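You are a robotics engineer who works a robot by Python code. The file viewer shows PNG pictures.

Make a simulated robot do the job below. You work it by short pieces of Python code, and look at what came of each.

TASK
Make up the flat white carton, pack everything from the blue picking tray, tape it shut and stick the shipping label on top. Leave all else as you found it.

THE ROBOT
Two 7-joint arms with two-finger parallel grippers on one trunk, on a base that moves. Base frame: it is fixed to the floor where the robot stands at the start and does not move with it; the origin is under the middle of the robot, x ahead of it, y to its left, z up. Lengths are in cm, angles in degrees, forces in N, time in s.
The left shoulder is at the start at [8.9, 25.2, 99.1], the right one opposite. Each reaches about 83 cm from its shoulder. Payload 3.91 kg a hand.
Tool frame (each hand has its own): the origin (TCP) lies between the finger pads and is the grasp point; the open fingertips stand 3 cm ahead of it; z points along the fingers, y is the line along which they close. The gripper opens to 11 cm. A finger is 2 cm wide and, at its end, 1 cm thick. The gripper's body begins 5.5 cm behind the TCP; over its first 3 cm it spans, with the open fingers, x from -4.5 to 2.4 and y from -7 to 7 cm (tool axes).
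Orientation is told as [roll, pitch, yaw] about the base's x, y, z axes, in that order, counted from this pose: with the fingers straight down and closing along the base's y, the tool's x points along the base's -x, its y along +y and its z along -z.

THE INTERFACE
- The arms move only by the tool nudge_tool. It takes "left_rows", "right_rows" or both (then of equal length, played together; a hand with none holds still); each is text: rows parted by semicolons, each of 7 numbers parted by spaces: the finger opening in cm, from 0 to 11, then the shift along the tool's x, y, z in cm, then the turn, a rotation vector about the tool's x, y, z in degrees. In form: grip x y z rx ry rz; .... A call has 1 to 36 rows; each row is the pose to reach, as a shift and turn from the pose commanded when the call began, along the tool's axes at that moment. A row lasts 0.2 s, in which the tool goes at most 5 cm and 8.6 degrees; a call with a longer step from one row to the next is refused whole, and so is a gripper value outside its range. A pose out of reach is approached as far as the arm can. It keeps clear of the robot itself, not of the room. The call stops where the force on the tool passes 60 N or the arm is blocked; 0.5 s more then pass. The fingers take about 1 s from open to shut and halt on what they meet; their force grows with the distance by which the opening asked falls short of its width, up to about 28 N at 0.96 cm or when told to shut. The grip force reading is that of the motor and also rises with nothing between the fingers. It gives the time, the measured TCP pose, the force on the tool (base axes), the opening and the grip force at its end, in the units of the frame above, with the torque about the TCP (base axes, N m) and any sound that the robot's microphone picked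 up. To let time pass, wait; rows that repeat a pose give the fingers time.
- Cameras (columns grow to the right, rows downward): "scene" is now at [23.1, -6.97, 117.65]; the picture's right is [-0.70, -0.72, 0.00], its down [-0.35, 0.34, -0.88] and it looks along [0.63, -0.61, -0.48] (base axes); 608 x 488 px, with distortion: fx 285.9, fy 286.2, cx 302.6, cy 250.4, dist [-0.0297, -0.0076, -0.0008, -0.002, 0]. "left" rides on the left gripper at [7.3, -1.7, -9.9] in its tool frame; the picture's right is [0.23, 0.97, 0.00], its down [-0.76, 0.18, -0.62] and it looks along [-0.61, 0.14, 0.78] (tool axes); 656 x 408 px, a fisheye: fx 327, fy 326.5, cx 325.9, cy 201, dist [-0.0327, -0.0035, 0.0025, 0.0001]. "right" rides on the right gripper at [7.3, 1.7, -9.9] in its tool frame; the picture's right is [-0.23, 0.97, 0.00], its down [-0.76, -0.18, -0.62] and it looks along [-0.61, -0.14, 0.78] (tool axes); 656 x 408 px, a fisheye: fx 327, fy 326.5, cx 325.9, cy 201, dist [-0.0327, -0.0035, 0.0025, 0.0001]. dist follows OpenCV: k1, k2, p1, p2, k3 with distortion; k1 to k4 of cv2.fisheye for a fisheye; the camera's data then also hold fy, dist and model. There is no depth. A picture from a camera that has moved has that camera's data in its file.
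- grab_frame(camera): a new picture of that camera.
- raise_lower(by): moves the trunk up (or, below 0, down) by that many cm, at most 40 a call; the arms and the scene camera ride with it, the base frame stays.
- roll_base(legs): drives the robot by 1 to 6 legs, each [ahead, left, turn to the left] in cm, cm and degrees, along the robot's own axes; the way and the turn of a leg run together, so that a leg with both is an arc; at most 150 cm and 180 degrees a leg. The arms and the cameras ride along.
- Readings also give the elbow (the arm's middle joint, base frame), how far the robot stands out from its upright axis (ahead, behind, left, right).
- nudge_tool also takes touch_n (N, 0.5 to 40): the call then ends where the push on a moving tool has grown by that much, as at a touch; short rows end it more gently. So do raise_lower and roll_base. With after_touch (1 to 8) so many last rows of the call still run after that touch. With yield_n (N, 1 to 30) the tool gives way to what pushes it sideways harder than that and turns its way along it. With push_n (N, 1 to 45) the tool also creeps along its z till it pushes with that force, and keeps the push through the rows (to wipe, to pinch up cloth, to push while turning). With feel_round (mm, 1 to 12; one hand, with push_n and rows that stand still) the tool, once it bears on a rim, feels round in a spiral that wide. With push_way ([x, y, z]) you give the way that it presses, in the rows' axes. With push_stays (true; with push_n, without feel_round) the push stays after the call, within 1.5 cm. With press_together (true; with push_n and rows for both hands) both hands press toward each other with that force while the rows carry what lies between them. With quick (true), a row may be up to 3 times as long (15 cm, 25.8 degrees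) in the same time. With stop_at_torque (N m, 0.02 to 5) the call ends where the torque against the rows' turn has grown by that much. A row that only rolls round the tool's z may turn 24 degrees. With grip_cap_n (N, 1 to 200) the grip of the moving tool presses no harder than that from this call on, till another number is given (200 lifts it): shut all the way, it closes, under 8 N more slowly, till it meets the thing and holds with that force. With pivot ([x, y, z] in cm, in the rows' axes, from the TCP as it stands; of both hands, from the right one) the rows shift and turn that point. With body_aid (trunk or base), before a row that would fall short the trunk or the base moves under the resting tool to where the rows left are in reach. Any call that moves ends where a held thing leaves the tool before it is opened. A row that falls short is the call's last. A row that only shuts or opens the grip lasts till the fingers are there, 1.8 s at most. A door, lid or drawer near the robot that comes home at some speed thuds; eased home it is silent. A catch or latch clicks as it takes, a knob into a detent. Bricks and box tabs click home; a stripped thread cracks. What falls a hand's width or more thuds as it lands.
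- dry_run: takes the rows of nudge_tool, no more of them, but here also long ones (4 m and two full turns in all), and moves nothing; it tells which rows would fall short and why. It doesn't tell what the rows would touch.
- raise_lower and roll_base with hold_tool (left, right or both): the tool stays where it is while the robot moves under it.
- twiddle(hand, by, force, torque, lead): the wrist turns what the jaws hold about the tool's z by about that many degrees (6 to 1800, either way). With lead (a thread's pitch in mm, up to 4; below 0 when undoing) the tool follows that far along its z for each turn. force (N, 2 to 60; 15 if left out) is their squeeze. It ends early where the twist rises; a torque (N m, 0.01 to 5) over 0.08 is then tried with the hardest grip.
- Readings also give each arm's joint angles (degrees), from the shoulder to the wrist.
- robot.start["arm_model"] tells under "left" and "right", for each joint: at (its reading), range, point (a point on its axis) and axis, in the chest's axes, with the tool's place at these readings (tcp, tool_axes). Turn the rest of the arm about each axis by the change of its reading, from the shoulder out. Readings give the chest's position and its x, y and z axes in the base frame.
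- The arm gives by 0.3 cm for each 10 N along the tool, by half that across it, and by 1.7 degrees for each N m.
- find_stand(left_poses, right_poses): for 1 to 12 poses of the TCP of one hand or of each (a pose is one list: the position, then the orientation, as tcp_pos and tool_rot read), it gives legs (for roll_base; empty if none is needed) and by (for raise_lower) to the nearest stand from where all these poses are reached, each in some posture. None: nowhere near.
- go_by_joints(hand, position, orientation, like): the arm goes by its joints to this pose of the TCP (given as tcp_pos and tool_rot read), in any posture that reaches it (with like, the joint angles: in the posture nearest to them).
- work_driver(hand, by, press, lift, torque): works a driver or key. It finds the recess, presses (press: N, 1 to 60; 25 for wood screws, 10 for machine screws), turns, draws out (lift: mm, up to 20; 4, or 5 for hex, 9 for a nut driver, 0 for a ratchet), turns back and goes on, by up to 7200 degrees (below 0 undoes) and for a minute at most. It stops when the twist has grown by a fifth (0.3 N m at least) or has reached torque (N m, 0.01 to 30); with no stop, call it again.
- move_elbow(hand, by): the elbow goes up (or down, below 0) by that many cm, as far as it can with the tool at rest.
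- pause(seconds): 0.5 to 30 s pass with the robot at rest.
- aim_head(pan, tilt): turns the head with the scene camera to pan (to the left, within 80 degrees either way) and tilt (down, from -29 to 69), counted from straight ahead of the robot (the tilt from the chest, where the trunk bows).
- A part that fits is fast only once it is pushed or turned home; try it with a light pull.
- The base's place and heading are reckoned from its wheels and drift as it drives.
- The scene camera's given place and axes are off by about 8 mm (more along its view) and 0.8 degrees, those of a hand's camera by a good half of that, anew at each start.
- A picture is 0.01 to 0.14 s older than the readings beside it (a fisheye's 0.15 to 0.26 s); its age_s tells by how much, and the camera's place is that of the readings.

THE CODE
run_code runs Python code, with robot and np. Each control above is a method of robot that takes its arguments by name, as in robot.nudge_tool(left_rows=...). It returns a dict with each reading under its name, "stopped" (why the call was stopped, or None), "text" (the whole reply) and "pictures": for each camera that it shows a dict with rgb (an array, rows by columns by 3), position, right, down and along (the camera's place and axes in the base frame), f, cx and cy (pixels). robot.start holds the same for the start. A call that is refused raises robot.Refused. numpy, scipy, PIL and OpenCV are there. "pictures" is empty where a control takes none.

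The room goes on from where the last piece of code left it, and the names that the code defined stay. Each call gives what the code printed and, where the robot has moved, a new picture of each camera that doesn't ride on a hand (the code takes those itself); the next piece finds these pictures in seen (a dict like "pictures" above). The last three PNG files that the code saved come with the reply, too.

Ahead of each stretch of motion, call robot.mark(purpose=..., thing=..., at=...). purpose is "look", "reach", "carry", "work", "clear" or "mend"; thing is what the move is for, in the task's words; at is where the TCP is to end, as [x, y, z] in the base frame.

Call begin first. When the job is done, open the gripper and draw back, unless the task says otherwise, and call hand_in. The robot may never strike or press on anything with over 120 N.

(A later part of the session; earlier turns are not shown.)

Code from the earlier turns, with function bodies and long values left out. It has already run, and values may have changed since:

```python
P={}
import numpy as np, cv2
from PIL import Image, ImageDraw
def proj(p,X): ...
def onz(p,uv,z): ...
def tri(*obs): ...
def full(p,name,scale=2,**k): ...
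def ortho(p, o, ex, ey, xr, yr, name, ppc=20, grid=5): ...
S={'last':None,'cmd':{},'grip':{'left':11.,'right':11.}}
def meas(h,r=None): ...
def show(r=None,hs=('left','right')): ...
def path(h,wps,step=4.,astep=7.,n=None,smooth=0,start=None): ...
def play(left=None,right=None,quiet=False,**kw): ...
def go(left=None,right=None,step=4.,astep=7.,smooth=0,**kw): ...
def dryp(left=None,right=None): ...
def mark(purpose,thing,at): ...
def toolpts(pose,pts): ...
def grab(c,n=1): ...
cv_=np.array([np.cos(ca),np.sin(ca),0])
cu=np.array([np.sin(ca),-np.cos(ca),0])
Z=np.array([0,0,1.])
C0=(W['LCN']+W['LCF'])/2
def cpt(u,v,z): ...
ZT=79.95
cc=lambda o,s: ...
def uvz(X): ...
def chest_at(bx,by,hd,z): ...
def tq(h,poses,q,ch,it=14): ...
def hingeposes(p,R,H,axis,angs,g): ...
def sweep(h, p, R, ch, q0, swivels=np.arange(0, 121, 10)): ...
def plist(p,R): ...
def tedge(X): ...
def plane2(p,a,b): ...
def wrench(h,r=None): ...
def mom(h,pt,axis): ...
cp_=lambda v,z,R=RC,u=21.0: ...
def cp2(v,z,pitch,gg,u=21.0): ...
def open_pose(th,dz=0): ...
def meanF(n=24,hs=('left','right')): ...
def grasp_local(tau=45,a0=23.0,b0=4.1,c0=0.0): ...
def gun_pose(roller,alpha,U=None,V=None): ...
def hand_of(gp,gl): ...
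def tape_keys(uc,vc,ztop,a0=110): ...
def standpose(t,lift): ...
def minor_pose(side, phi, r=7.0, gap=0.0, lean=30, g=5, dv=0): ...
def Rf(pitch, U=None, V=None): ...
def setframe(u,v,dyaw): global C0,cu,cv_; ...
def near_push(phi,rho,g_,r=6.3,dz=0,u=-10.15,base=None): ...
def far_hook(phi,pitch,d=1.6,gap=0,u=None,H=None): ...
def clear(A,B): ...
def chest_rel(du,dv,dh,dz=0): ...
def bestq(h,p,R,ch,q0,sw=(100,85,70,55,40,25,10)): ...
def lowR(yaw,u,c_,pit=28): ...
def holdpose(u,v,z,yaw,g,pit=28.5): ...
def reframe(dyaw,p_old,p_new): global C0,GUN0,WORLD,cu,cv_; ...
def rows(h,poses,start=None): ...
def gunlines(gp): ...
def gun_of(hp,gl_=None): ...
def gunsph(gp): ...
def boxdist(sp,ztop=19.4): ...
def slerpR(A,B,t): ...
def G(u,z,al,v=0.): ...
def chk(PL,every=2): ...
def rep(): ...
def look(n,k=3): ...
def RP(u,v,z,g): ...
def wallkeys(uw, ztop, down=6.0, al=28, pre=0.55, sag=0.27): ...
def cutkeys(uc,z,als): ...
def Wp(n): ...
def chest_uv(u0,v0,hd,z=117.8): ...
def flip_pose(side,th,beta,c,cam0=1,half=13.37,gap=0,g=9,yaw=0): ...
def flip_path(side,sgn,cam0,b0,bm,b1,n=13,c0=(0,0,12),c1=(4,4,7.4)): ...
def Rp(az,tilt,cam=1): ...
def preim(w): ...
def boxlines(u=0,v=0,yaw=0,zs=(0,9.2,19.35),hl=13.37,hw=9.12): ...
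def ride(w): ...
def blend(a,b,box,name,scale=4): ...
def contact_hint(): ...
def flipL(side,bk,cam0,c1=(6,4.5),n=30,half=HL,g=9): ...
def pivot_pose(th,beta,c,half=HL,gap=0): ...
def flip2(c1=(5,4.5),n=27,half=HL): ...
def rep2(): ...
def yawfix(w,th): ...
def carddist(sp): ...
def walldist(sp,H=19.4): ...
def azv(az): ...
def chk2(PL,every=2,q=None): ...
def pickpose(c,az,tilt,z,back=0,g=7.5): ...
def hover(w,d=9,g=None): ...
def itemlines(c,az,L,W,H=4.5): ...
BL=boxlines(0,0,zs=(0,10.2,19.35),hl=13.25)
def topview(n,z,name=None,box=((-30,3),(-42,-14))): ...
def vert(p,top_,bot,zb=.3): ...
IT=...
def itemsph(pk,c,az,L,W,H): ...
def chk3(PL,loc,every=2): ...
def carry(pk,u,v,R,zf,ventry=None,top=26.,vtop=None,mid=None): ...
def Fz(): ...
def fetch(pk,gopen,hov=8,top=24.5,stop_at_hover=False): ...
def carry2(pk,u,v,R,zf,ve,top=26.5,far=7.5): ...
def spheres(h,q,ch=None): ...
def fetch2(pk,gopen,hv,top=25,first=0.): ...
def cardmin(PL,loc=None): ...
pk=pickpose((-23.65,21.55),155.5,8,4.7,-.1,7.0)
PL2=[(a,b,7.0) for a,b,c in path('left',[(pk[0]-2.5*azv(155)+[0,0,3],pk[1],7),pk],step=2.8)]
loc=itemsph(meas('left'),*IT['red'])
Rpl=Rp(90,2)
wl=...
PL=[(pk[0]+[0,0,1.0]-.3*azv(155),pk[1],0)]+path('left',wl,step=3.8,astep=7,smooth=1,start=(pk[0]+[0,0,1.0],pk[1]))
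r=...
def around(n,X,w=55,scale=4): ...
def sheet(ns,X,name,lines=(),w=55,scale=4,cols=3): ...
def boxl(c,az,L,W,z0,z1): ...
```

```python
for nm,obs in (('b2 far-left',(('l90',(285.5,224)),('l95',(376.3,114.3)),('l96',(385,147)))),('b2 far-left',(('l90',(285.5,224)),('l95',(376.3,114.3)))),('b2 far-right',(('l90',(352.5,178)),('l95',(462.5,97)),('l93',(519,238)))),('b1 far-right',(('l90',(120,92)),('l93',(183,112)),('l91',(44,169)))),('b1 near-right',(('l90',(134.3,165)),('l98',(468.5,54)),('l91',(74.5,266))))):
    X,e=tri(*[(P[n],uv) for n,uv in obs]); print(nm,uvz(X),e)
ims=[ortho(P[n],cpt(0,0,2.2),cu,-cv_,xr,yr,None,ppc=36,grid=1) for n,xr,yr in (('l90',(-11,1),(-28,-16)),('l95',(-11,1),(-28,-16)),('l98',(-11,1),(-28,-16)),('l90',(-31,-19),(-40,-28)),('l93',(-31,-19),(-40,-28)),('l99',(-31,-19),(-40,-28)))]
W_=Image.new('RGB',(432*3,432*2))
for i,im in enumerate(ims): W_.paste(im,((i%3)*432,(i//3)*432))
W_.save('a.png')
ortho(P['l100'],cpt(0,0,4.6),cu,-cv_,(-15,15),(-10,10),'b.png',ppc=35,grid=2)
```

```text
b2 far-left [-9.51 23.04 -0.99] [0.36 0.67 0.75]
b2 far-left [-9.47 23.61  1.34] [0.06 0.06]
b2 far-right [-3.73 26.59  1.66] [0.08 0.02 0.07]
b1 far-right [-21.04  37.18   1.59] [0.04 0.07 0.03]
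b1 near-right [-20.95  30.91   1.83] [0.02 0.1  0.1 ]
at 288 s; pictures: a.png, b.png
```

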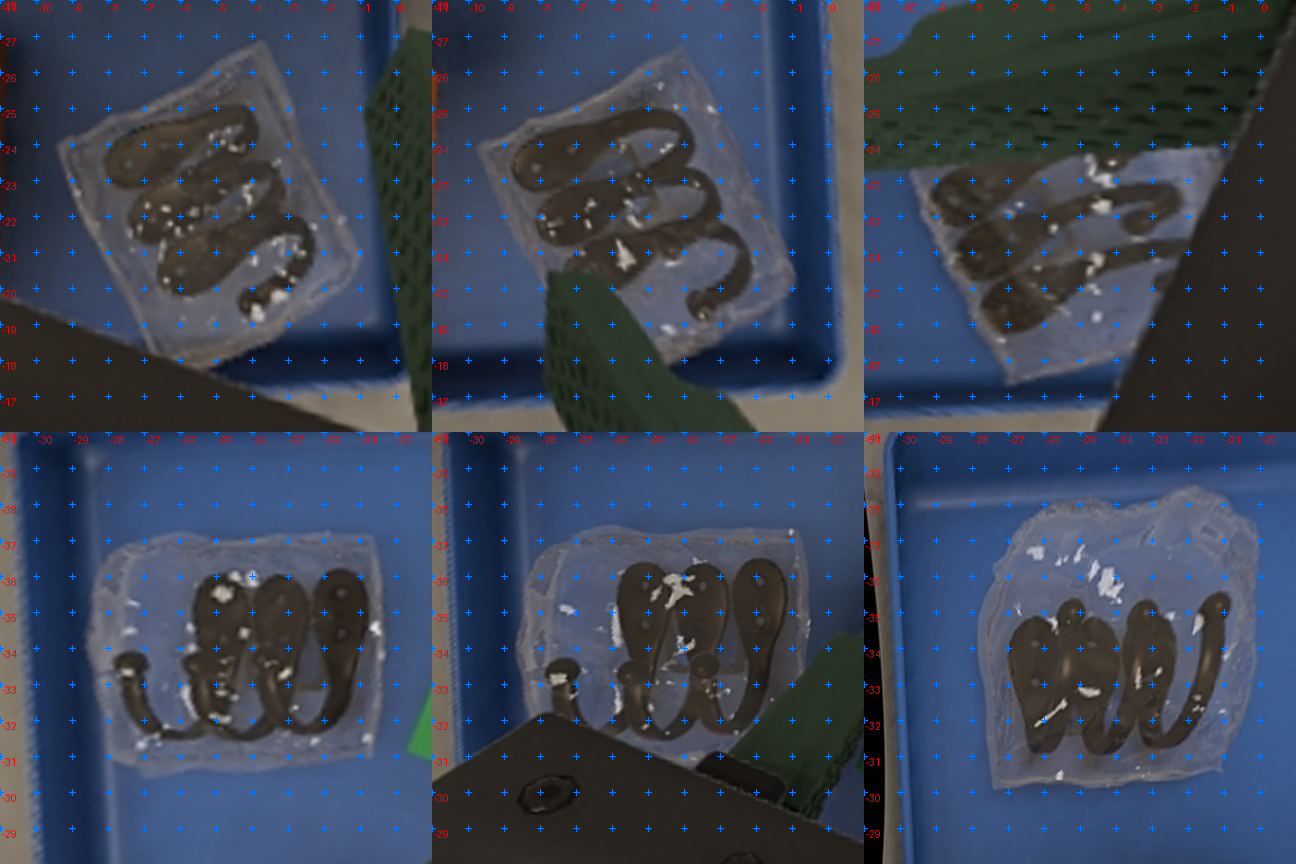

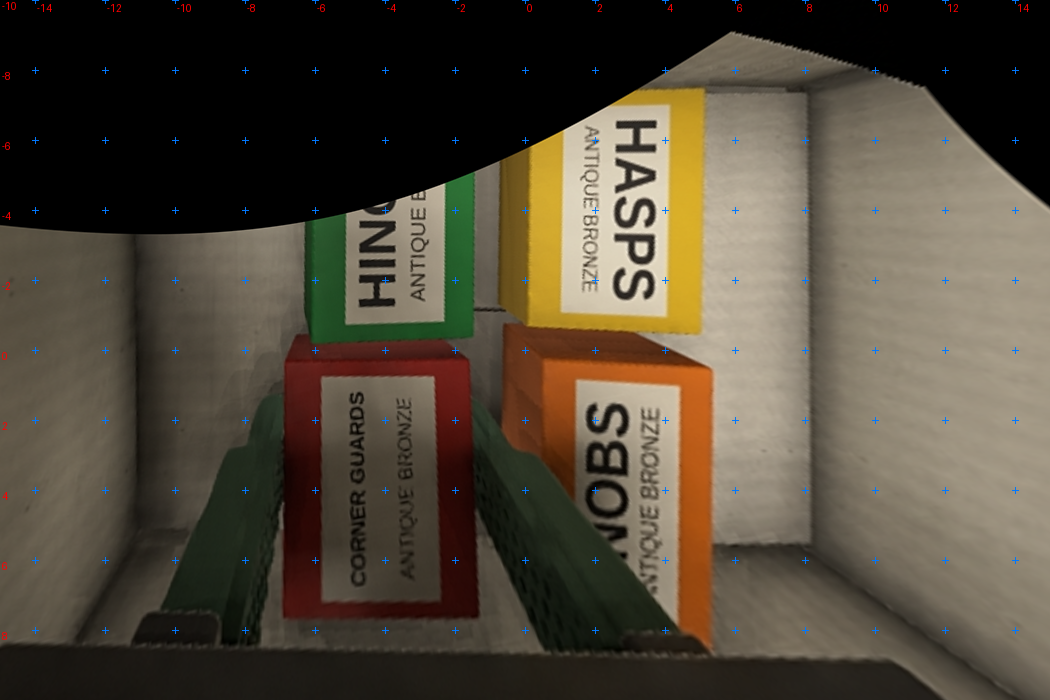

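```python
import inspect, types
look(200)
full(P['s200'],'a.png',scale=2)
full(P['l200'],'b.png',scale=2)
show()
```

```text
t 288.0 stopped: stopped in row 4 (left hand): the force on the tool changed by as much as was asked; the commanded pose now lies on the row's line, as far along as the tool got
  left [57.0, -18.76, 84.98] [0.0, 1.8, 164.5] F [-1.2, 0.2, -0.3] T [0.07, -0.04, 0.01] w 5.48 g 12.9 
     q [114.8, 44.8, -119.2, 126.1, 71.7, -67.5, -73.6] elb [68.18, 6.73, 116.8]
  right [53.85, -44.61, 92.34] [-0.1, 65.8, -104.6] F [-0.2, -0.3, -0.5] T [0.0, 0.01, 0.07] w 8.97 g 0.1 
     q [63.0, 11.8, -28.3, 75.3, -86.3, 94.8, -73.9] elb [20.16, -53.81, 94.02]
  > left joints allow a turn about the tool's z of: [100.0, -250.0]
  > stops so far: 1
  > stopped in row 4 (left hand): the force on the tool changed by as much as was asked; the commanded pose now lies on the row's line, as far along as the tool got
at 288 s; pictures: a.png, b.png
```

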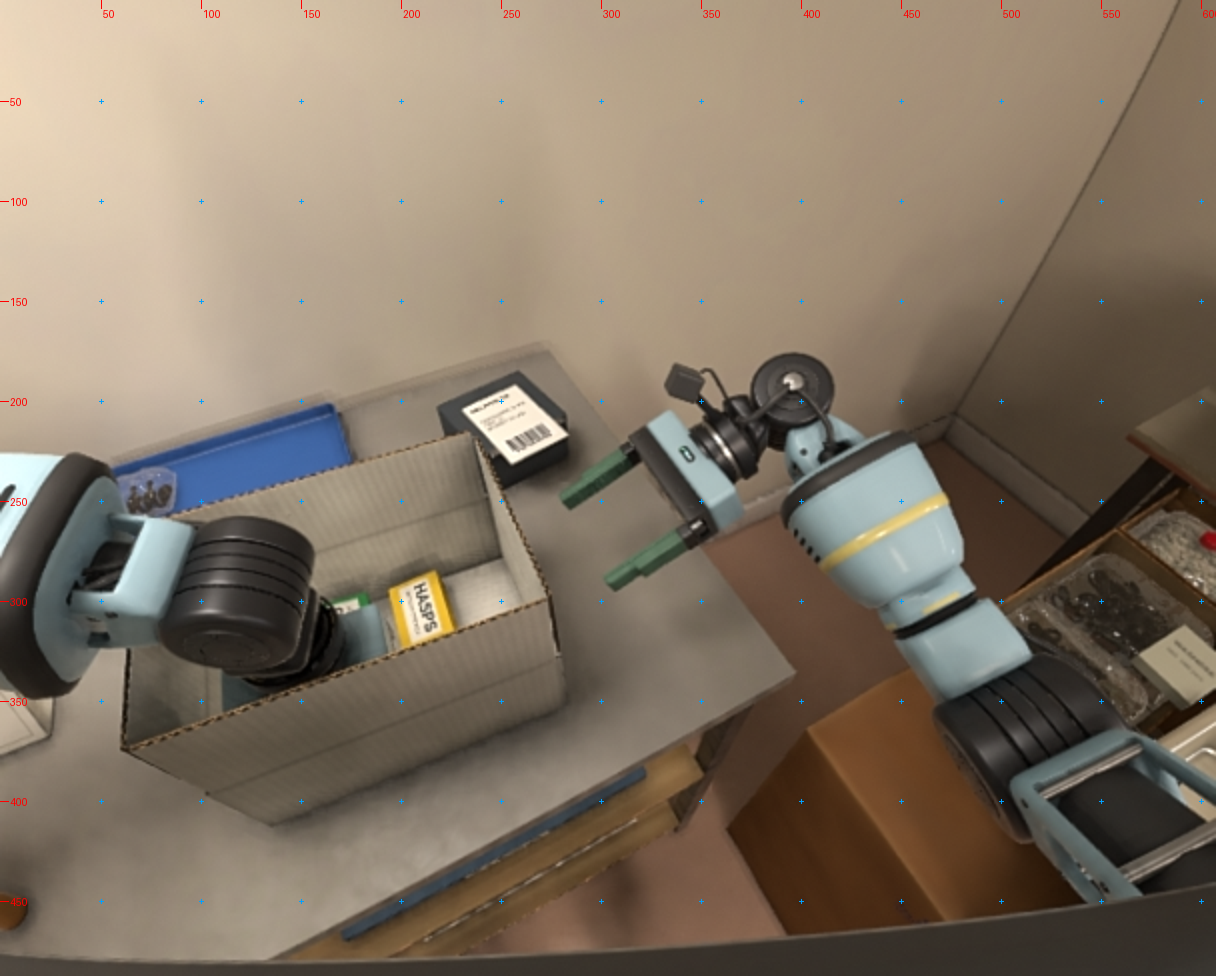

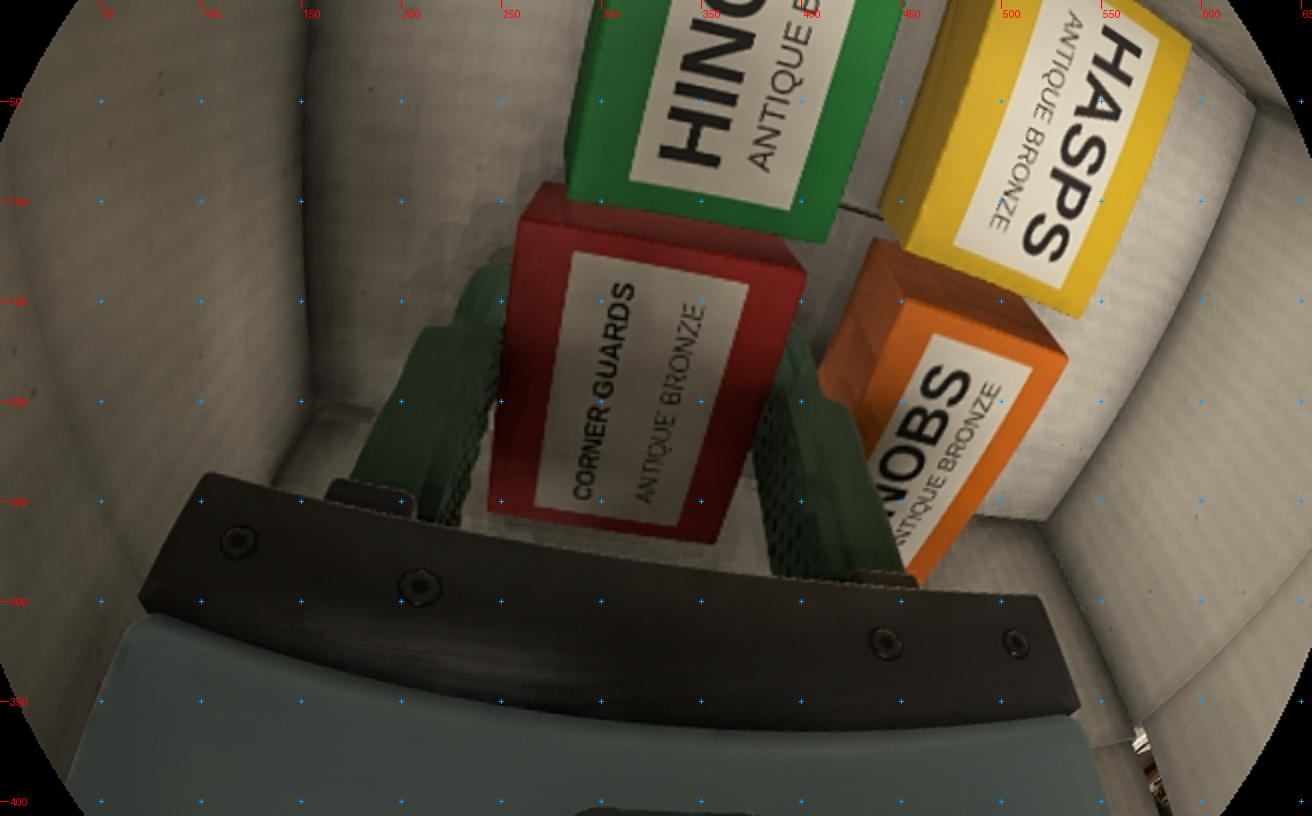

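```python
ks=[k for k in P if k[0]=='l'][-16:]
for k in ks: print(k, uvz(P[k]['position']).round(1), (np.array([cu,cv_,Z])@np.array(P[k]['along'])).round(2), proj(P[k],cpt(-5.15,22.1,2)).round(0))
```

```text
l86 [-33.   -2.9  27.7] [ 0.5  -0.14 -0.86] [[112.  76.]]
l87 [-26.5  -2.8  24.9] [ 0.43 -0.14 -0.89] [[85. 71.]]
l88 [-29.   -1.6  10. ] [0.99 0.15 0.04] [[539. 147.]]
l89 [-29.   -1.7   8.7] [0.99 0.15 0.04] [[539. 158.]]
l90 [-6.6 33.5 25.6] [ 0.03 -0.33 -0.94] [[342. 236.]]
l91 [-5.6 37.4 16. ] [ 0.03 -0.33 -0.94] [[351. 358.]]
l92 [ 2.1  6.  16.5] [ 0.13 -0.3  -0.94] [[ 238. -168.]]
l93 [-15.4  36.8  16.6] [ 0.01 -0.33 -0.94] [[498. 302.]]
l94 [-5.5  6.3 17. ] [ 0.14 -0.3  -0.94] [[ 367. -148.]]
l95 [-14.7  31.8  22.7] [ 0.12 -0.61 -0.78] [[427. 147.]]
l96 [-14.7  31.7  14.8] [ 0.11 -0.61 -0.78] [[464. 216.]]
l97 [ 2.1  4.6 15.2] [ 0.14 -0.6  -0.78] [[ 254. -292.]]
l98 [-24.2  20.9  22.9] [ 0.5  -0.09 -0.86] [[381. 259.]]
l99 [-30.   23.1  15.3] [ 0.51 -0.08 -0.86] [[373. 372.]]
l100 [-5.6  3.9 15.3] [ 0.14 -0.57 -0.81] [[ 414. -268.]]
l200 [-5.6  3.9 15.3] [ 0.14 -0.57 -0.81] [[ 414. -268.]]
at 288 s; pictures: none, as the robot has not moved
```

```python
for n,nm in (('l90','a.png'),('l95','b.png'),('l98','c.png')):
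    ortho(P[n],cpt(0,0,2.0),cu,-cv_,(-16,4),(-32,-12),nm,ppc=40,grid=2)
```

```text
at 288 s; pictures: a.png, b.png, c.png
```

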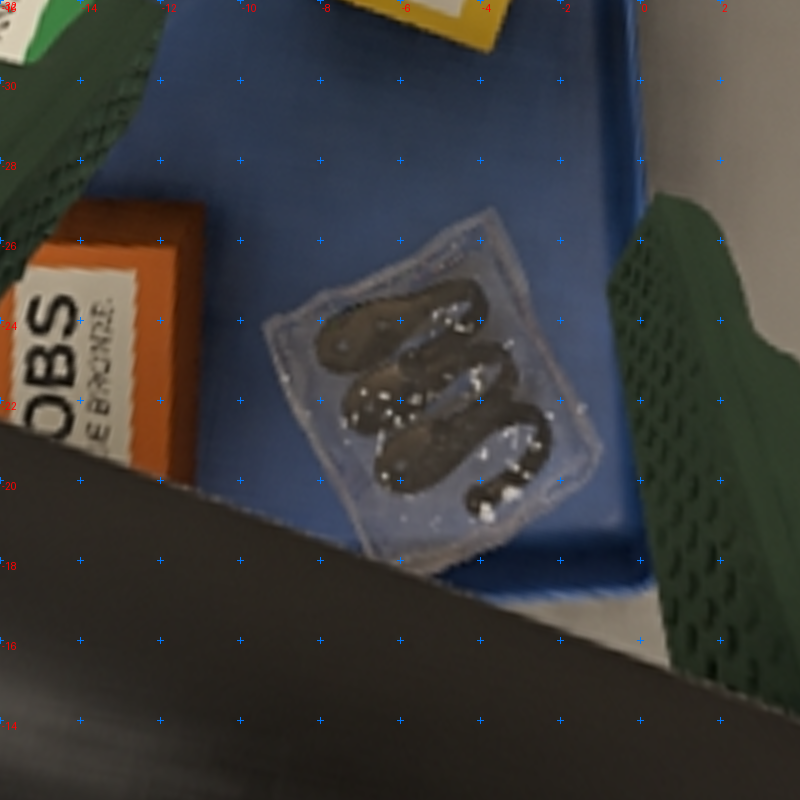

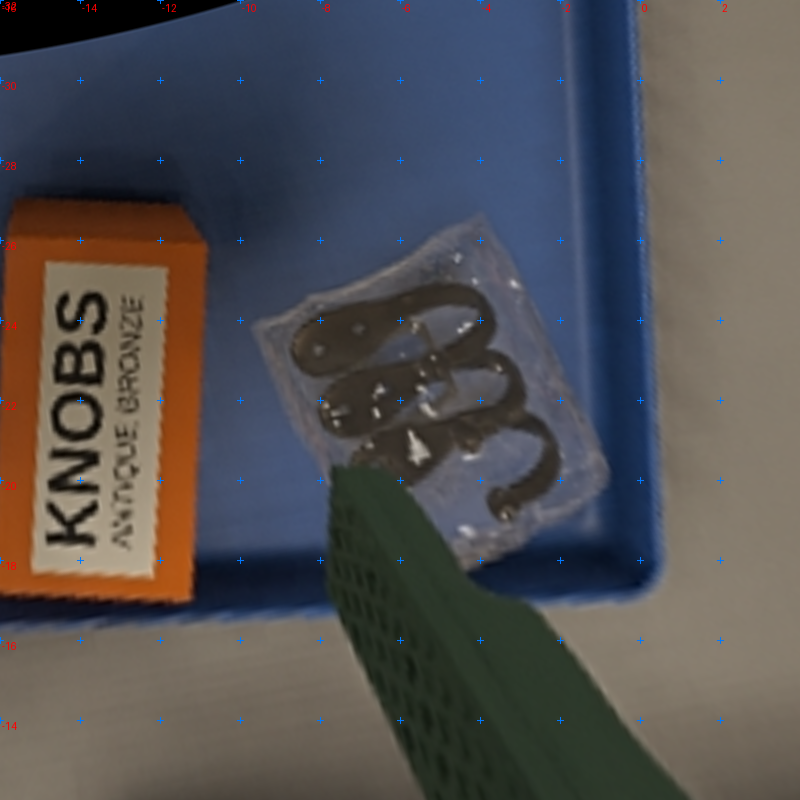

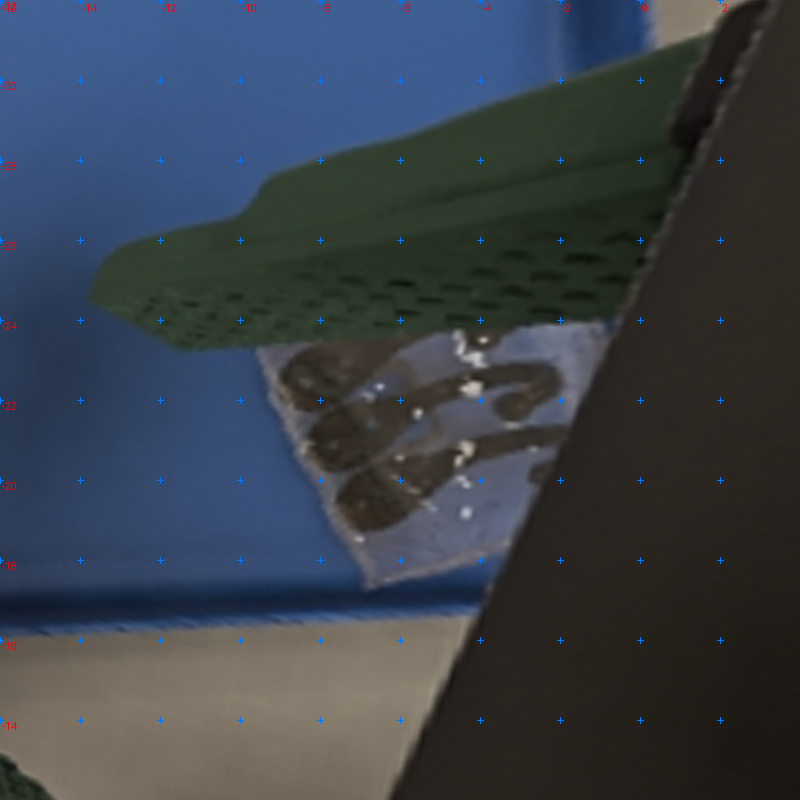

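```python
S['cmd']['left']=(meas('left')[0],Rp(90,2))
cB2=np.array([-5.15,22.1]); 
pkB=pickpose(cB2+[-.35,.4],117,0,3.75,g=7.8)
hv=hover(pkB,7)
p,R=S['cmd']['left']; x=uvz(p); y=uvz(hv[0])
wl=[(cpt(x[0],x[1]*.85,21),R,6.6),(cpt(x[0]-.3,x[1]+6,26),slerpR(R,pkB[1],.15),6.6),(cpt(-5,16,25),slerpR(R,pkB[1],.7),7.8),(cpt(y[0],y[1]-.5,18),pkB[1],7.8),hv]
PL=[(p-[0,0,.12],R,6.6),(p+[0,0,1.5],R,6.6)]+path('left',wl,step=4.2,astep=7.5,smooth=1,start=(p+[0,0,1.5],R))
PL=[(a,b,max(c,6.6)) for a,b,c in PL]
chk2(PL+[pkB],1)
dryp(left=PL+[pkB])
```

```text
0 [-4. -4.  5.] [115, 45, -119, 126, 72, -68, -73] 0.0 elb z 117 card 16.0 elbow box 0.1 body near
1 [-4. -4.  7.] [117, 45, -118, 127, 74, -69, -73] 0.0 elb z 118 card 16.5 elbow box 0.1 body near
2 [-4. -4. 11.] [121, 47, -116, 130, 80, -72, -75] 0.0 elb z 120 card 17.9 elbow box 0.3 body near
3 [-4. -3. 15.] [126, 48, -113, 131, 86, -75, -76] 0.0 elb z 122 card 19.4 elbow box 1.5 body near
4 [-4. -3. 18.] [131, 49, -110, 130, 93, -78, -79] 0.0 elb z 124 card 21.0 elbow box 4.0 tip L
5 [-4. -2. 22.] [134, 50, -107, 128, 98, -81, -82] 0.0 elb z 125 card 22.3 elbow box 3.9 tip L
6 [-4.  1. 24.] [136, 50, -106, 122, 102, -84, -86] 0.0 elb z 126 card 23.0 elbow box 4.4 tip L
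7 [-4.  5. 26.] [136, 49, -106, 115, 103, -86, -89] 0.0 elb z 126 card 23.1 elbow box 4.1 tip far
8 [-5.  8. 26.] [135, 48, -107, 107, 103, -86, -92] 0.0 elb z 126 card 22.7 elbow box 2.5 tip far
9 [-5. 12. 25.] [134, 46, -107, 98, 103, -86, -94] 0.0 elb z 125 card 21.9 fore13 box 2.8 tip far
10 [-5. 16. 24.] [131, 44, -108, 89, 103, -85, -96] 0.0 elb z 125 card 20.4 fore13 box 4.7 tip far
11 [-5. 19. 22.] [128, 42, -109, 81, 102, -83, -98] 0.0 elb z 123 card 18.6 fore13 box 6.9 tip far
12 [-5. 21. 18.] [124, 39, -110, 75, 102, -81, -99] 0.0 elb z 122 card 16.8 fore13 box 7.9 body far
13 [-5. 22. 15.] [120, 38, -110, 71, 101, -77, -100] 0.0 elb z 120 card 15.3 fore13 box 7.0 body far
14 [-6. 23. 11.] [116, 37, -111, 68, 100, -73, -101] 0.0 elb z 118 card 14.3 fore13 box 6.9 body far
15 [-6. 23.  4.] [109, 34, -112, 63, 98, -67, -103] 0.0 elb z 114 card 13.6 fore13 box 3.5 fore9 far
16 of 16 rows: every row is in reach
at 288 s; pictures: scene
```

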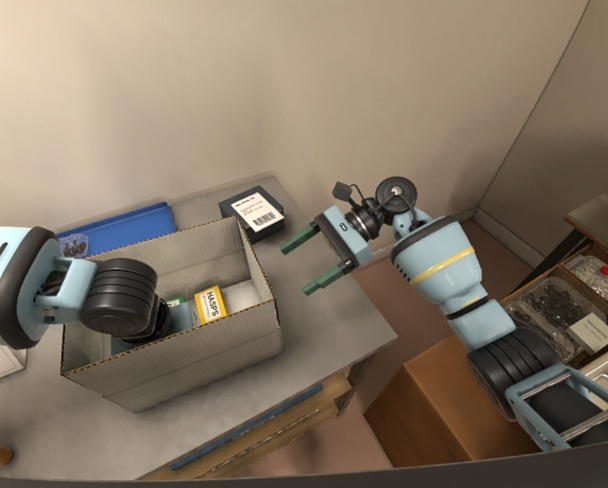

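```python
mark('clear','red box of corner guards',PL[4][0])
play(left=PL[:1],quiet=True)
mark('reach','bag of hooks',pkB[0])
play(left=PL[1:])
look(201)
def fingerlines(w):
    L=[]
    for s in (-1,1):
        c=toolpts(w,[[-1,s*w[2]/2,3],[1,s*w[2]/2,3],[1,s*(w[2]/2+1),3],[-1,s*(w[2]/2+1),3]])
        L+=[(c[i],c[(i+1)%4]) for i in range(4)]
    return L
sheet(['l201'],cpt(*cB2,2),'a.png',lines=fingerlines(pkB),w=110,scale=4,cols=1)
ortho(P['l201'],cpt(0,0,1.8),cu,-cv_,(-16,4),(-32,-12),'b.png',ppc=40,grid=2)
```

```text
t 292.0 stopped: None
  left [83.04, -24.22, 90.49] [-0.2, -0.3, -168.7] F [-0.5, 0.6, -0.1] T [0.01, 0.0, -0.01] w 7.79 g 0.0 
     q [115.6, 36.0, -110.6, 66.9, 100.1, -73.8, -102.9] elb [68.34, 1.51, 117.4]
  > left joints allow a turn about the tool's z of: [70.0, -280.0]
  > stops so far: 1
at 292 s; pictures: scene, a.png, b.png
```

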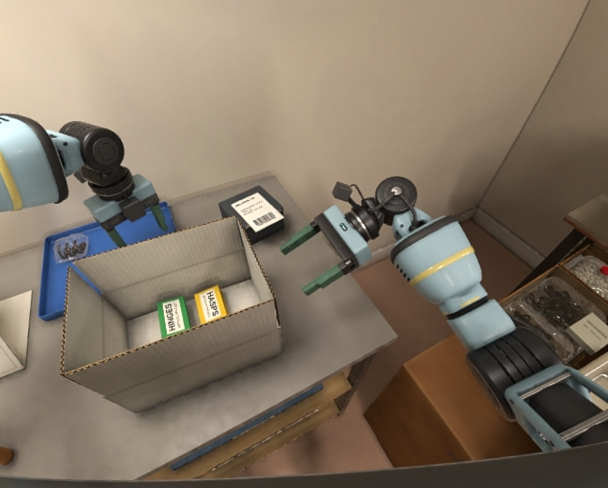

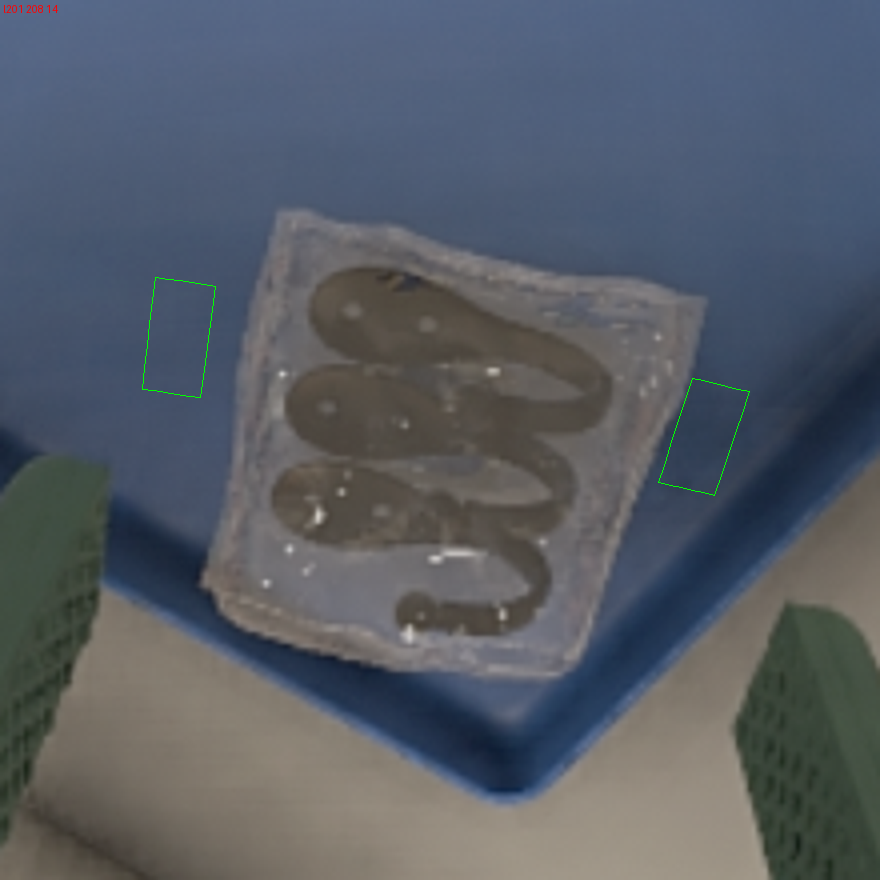

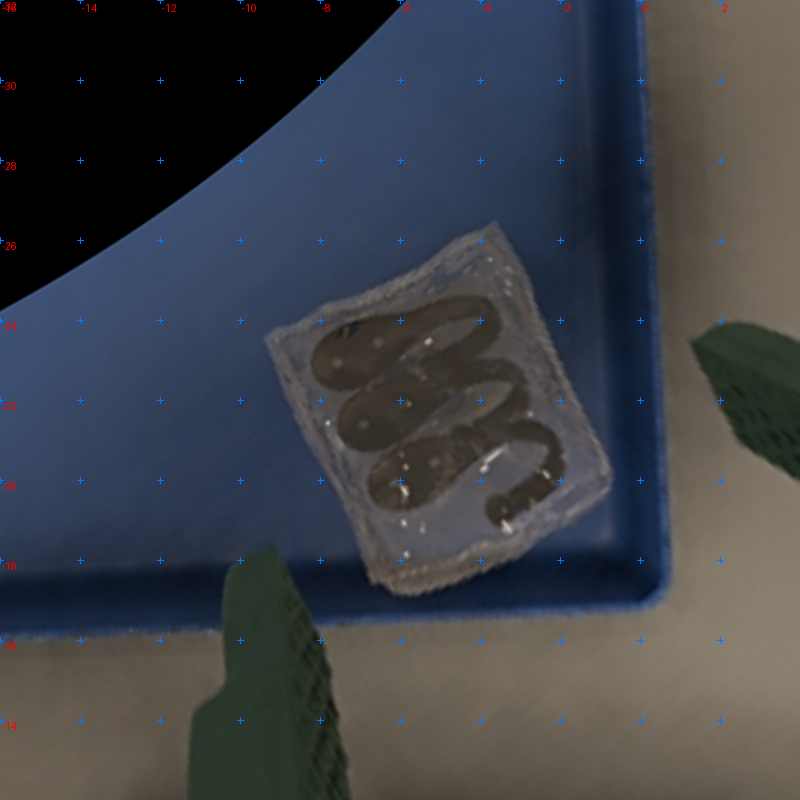

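```python
pkB=pickpose((-5.27,22.25),116,0,3.85,g=7.7)
mark('reach','bag of hooks',pkB[0])
r=go(left=[hover(pkB,2.6),pkB],step=2.2,touch_n=5)
if not S['last']['stopped']:
    play(left=[(pkB[0],pkB[1],0)],grip_cap_n=12)
look(202); full(P['l202'],'a.png',scale=2)
```

```text
t 295.3 stopped: None
  left [82.69, -24.52, 83.67] [-0.2, -0.3, -169.4] F [-0.1, 0.4, 0.5] T [0.0, -0.01, -0.02] w 7.7 g 0.1 
     q [107.8, 33.4, -109.8, 62.1, 97.3, -68.4, -104.5] elb [68.18, 0.1, 113.77]
  > left joints allow a turn about the tool's z of: [60.0, -280.0]
  > stops so far: 1
t 296.3 stopped: None
  left [82.68, -24.52, 83.65] [-0.2, -0.3, -169.4] F [-0.4, -0.6, 0.6] T [0.01, 0.0, 0.02] w 6.37 g 10.2 
     q [107.8, 33.4, -109.8, 62.1, 97.3, -68.4, -104.5] elb [68.18, 0.1, 113.77]
  > left_mean force: [-0.16, 0.14, 0.1]
  > right_mean force: [0.27, -0.07, 0.2]
  > left joints allow a turn about the tool's z of: [60.0, -280.0]
  > stops so far: 1
at 296 s; pictures: scene, a.png
```

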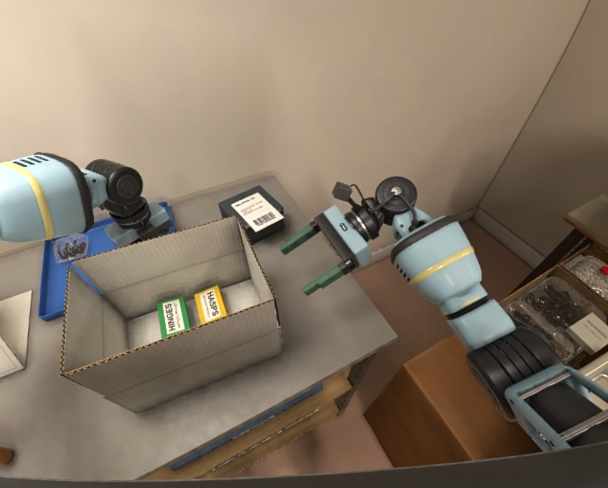

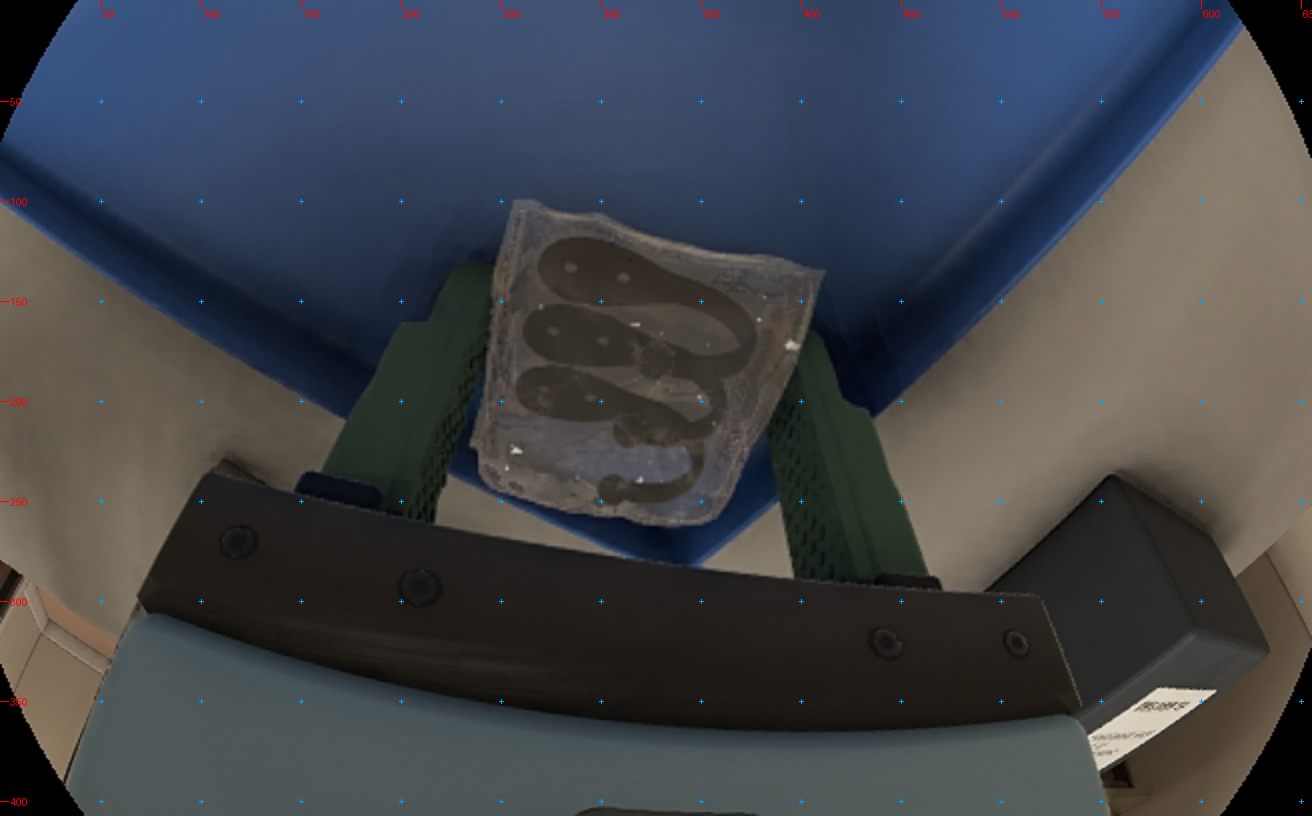

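```python
pkB=(meas('left')[0],pkB[1],0)
p=P['l202']
cs=[onz(p,uv,C0[2]+1.7) for uv in ((257,100),(412,135),(356,261),(238,232))]
print([ (pkB[1].T@(c-pkB[0])).round(2) for c in cs])
locB=[pkB[1].T@(c-pkB[0]) for c in cs]
locB+= [np.array([a*2.5-.4,b*2.5,z]) for a in (-1,1) for b in (-1,1) for z in (3.1,0)]
Rb=Rp(180,-10)
x=uvz(pkB[0])
wl=[(pkB[0]+[0,0,7],pkB[1],0),(cpt(-3,19.5,22),slerpR(pkB[1],Rb,.3),0),(cpt(2,11,27.5),slerpR(pkB[1],Rb,.6),0),(cpt(6.5,2.5,26),slerpR(pkB[1],Rb,.92),0),(cpt(7.6,0,21),Rb,0),(cpt(8.1,0,11.5),Rb,0)]
PL=[(pkB[0]+[0,0,1.2],pkB[1],0)]+path('left',wl,step=3.8,astep=7,smooth=1,start=(pkB[0]+[0,0,1.2],pkB[1]))
fin=(cpt(8.75,0,4.4),Rb,0)
chk3(PL+[fin],locB,1)
print([uvz(c).round(1) for c in toolpts(fin,locB)])
dryp(left=PL+[fin])
```

```text
[array([ 3.12, -3.21,  2.  ]), array([2.98, 3.3 , 2.  ]), array([-5.1 ,  3.12,  2.  ]), array([-4.3 , -3.52,  2.  ])]
0 [-5.1 22.5  4.9] [109, 34, -110, 64, 97, -69, -103] 0.0 elb z 114 card 13.9 fore13 box 4.2 fore13 L item 7.7 item far
1 [-5.  22.4  8.6] [113, 36, -109, 67, 98, -72, -102] 0.0 elb z 116 card 14.2 fore13 box 6.6 fore9 far item 7.6 item far
2 [-4.7 22.  12.2] [117, 37, -108, 70, 99, -76, -98] 0.0 elb z 118 card 15.0 fore13 box 6.4 body far item 7.1 item far
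3 [-4.1 21.2 15.7] [120, 38, -108, 73, 101, -79, -91] 0.0 elb z 120 card 16.2 fore13 box 6.3 body far item 6.2 item far
4 [-3.5 20.1 19.1] [123, 39, -107, 76, 103, -81, -83] 0.0 elb z 122 card 17.7 fore13 box 7.4 body far item 5.1 item far
5 [-2.5 18.5 22. ] [126, 39, -106, 79, 104, -83, -74] 0.0 elb z 123 card 19.4 elbow box 8.8 body far item 3.6 item far
6 [-1.  16.1 24.2] [129, 40, -105, 84, 106, -84, -63] 0.0 elb z 124 card 20.3 elbow box 10.1 body far item 3.0 item far
7 [ 0.6 13.3 25.9] [131, 39, -104, 90, 107, -83, -51] 0.0 elb z 125 card 21.2 elbow box 11.4 body far item 3.2 item far
8 [ 2.2 10.6 26.9] [133, 39, -104, 94, 108, -82, -40] 0.0 elb z 126 card 21.9 elbow box 12.5 body far item 3.7 item far
9 [ 3.7  7.8 26.9] [134, 39, -104, 100, 108, -80, -28] 0.0 elb z 127 card 22.4 elbow box 12.5 body far item 4.1 item far
10 [ 5.2  5.  26.4] [134, 38, -105, 104, 108, -77, -16] 0.0 elb z 127 card 22.7 elbow box 12.0 body far item 3.3 item far
11 [ 6.4  2.6 25. ] [134, 36, -106, 109, 106, -73, -4] 0.0 elb z 127 card 22.7 elbow box 10.7 body far item 3.8 item far
12 [ 7.2  0.9 22.3] [133, 35, -107, 112, 102, -69, 4] 0.0 elb z 126 card 22.0 elbow box 8.3 body far item 1.4 item R
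13 [ 7.7  0.2 18.8] [130, 34, -110, 113, 98, -65, 8] 0.0 elb z 125 card 20.9 elbow box 5.5 body far item -0.4 item R
14 [ 7.9 -0.  15.2] [126, 33, -112, 113, 93, -62, 10] 0.0 elb z 123 card 19.7 elbow box 2.8 body far item -0.3 item R
15 [ 8.1  0.  11.5] [123, 31, -115, 111, 89, -59, 11] 0.0 elb z 121 card 18.6 elbow box 1.6 body R item -0.1 item R
16 [ 8.8 -0.   4.4] [115, 28, -118, 106, 82, -53, 12] 0.0 elb z 117 card 17.1 elbow box 0.9 body R item -0.2 item R
[array([ 6. , -3.2,  1.9]), array([6.2, 3.3, 1.9]), array([14.1,  3.1,  3.3]), array([13.3, -3.5,  3.2]), array([12.1, -2.5,  1.9]), array([11.6, -2.5,  4.9]), array([12.1,  2.5,  1.9]), array([11.6,  2.5,  4.9]), array([ 7.2, -2.5,  1. ]), array([ 6.7, -2.5,  4. ]), array([7.2, 2.5, 1. ]), array([6.7, 2.5, 4. ])]
17 of 17 rows: every row is in reach
at 296 s; pictures: scene
```

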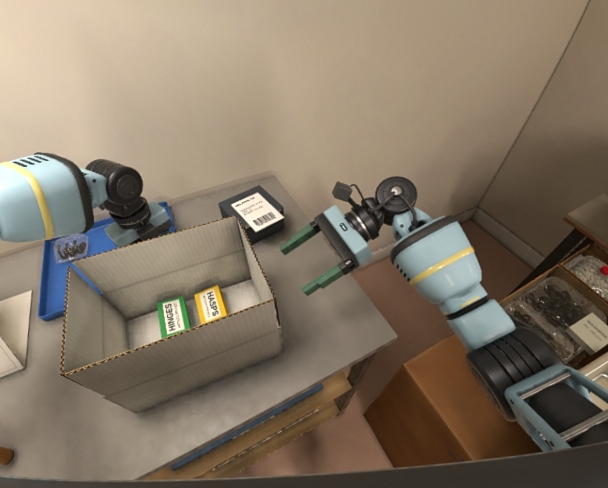

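```python
wl=[(pkB[0]+[0,0,7],pkB[1],0),(cpt(-3,19.5,22),slerpR(pkB[1],Rb,.3),0),(cpt(1.6,11,27.5),slerpR(pkB[1],Rb,.6),0),(cpt(5.6,2.5,26),slerpR(pkB[1],Rb,.92),0),(cpt(6.8,0,21),Rb,0),(cpt(7.9,0,10),Rb,0)]
PL=[(pkB[0]+[0,0,1.2],pkB[1],0)]+path('left',wl,step=3.8,astep=7,smooth=1,start=(pkB[0]+[0,0,1.2],pkB[1]))
mark('carry','bag of hooks',cpt(9,0,4.4))
play(left=PL)
look(203); 
full(P['l203'],'a.png',scale=2)
ortho(P['l203'],cpt(0,0,4.6),cu,-cv_,(-4,16),(-11,11),'b.png',ppc=40,grid=2)
ortho(P['l203'],cpt(0,0,0.7),cu,-cv_,(-4,16),(-11,11),'c.png',ppc=40,grid=2)
```

```text
t 300.0 stopped: None
  left [57.48, -31.14, 89.86] [-0.2, -10.0, -105.5] F [0.2, 0.4, 0.1] T [0.01, 0.03, -0.02] w 6.37 g 10.3 
     q [121.7, 30.6, -117.1, 110.8, 87.6, -56.4, 10.7] elb [67.64, -1.15, 120.93]
  > left joints allow a turn about the tool's z of: [180.0, -160.0]
  > stops so far: 1
at 300 s; pictures: scene, a.png, b.png, c.png
```

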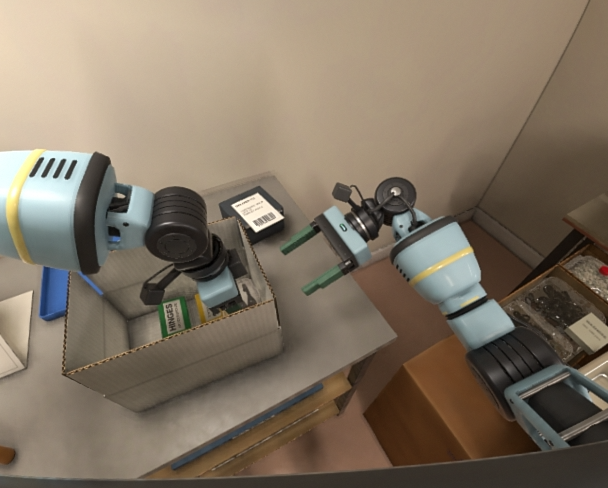

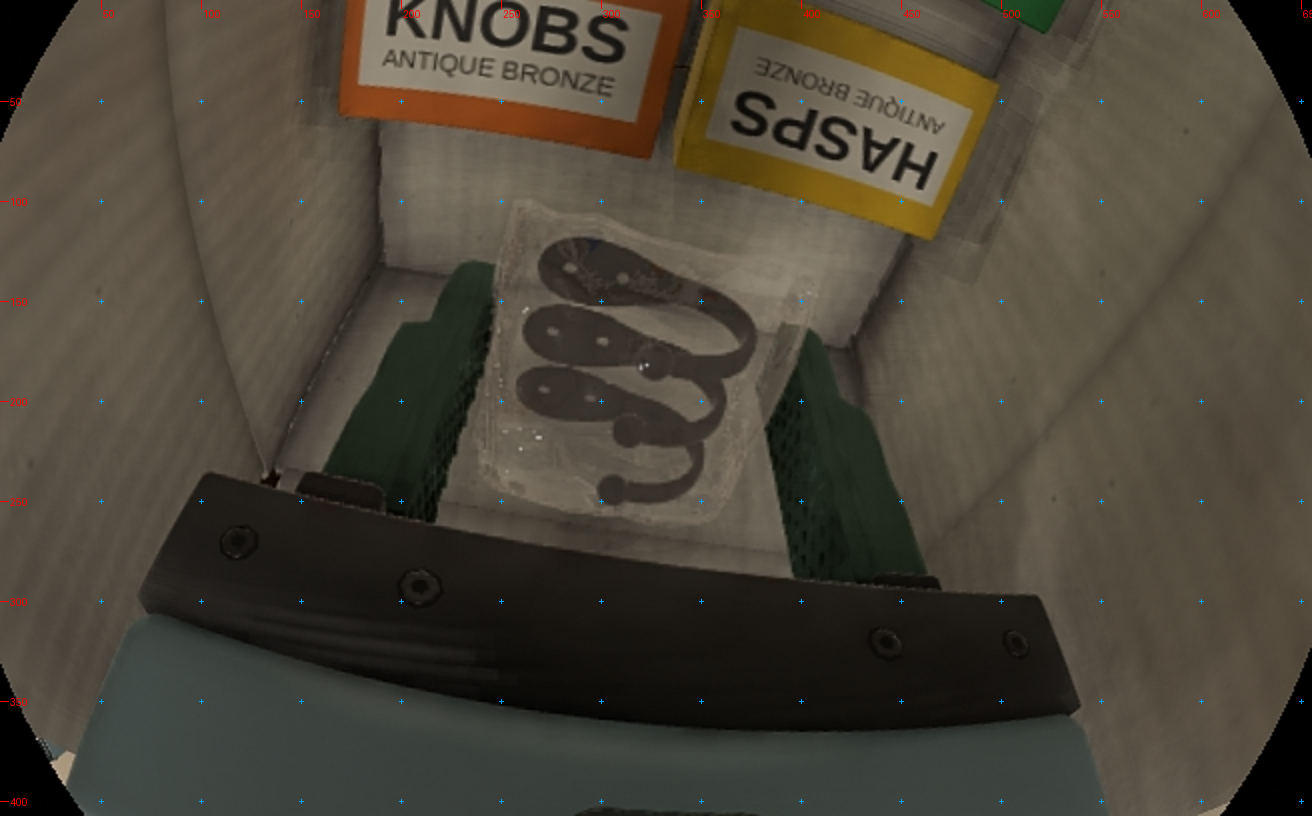

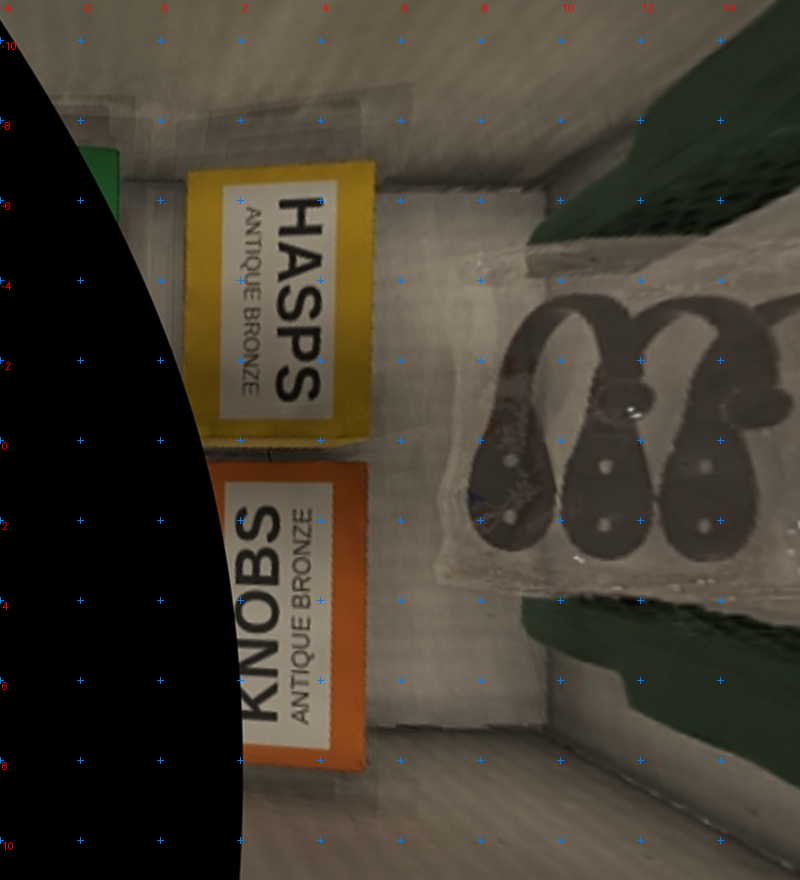

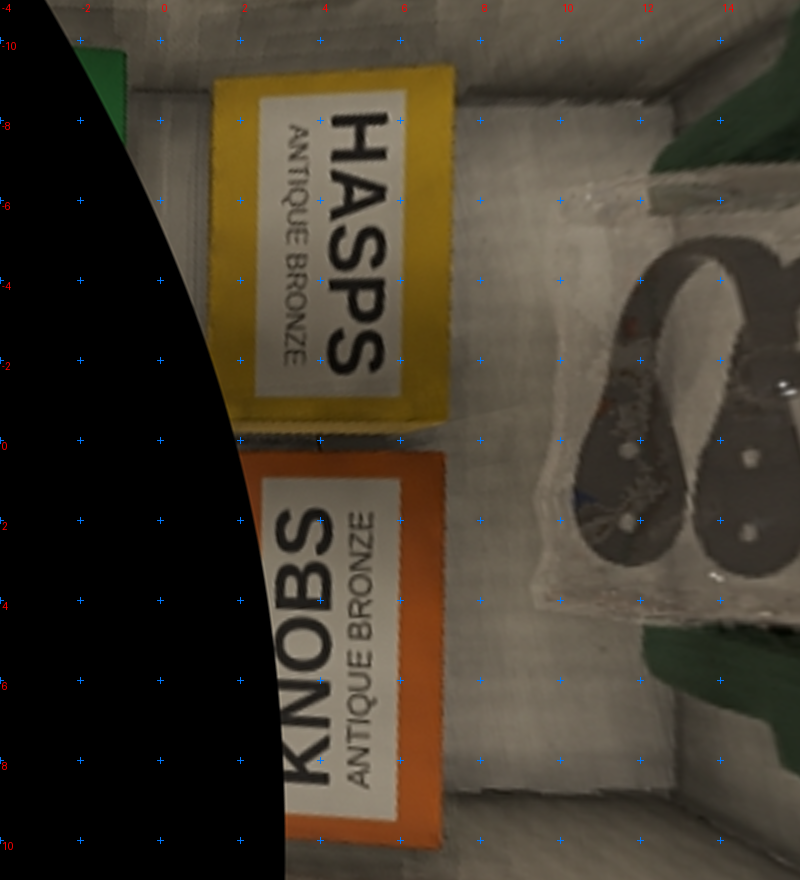

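```python
mark('carry','bag of hooks',cpt(8.7,0,4.4))
go(left=[(cpt(8.7,0,7.6),Rb,0),(cpt(8.7,0,4.25),Rb,0)],step=1.2,touch_n=2.5)
print(uvz(meas('left')[0]))
look(204); full(P['l204'],'a.png',scale=2)
```

```text
t 303.2 stopped: stopped in row 6 (left hand): the force on the tool changed by as much as was asked; the commanded pose now lies on the row's line, as far along as the tool got
  left [57.46, -31.86, 84.37] [-0.3, -9.9, -105.5] F [-0.2, 0.8, 0.0] T [0.03, 0.01, -0.01] w 6.37 g 10.4 
     q [116.0, 27.4, -119.7, 106.1, 82.4, -52.4, 11.9] elb [67.76, -3.22, 117.51]
  > left joints allow a turn about the tool's z of: [180.0, -160.0]
  > stops so far: 1
  > stopped in row 6 (left hand): the force on the tool changed by as much as was asked; the commanded pose now lies on the row's line, as far along as the tool got
[8.57 0.1  4.42]
at 303 s; pictures: scene, a.png
```

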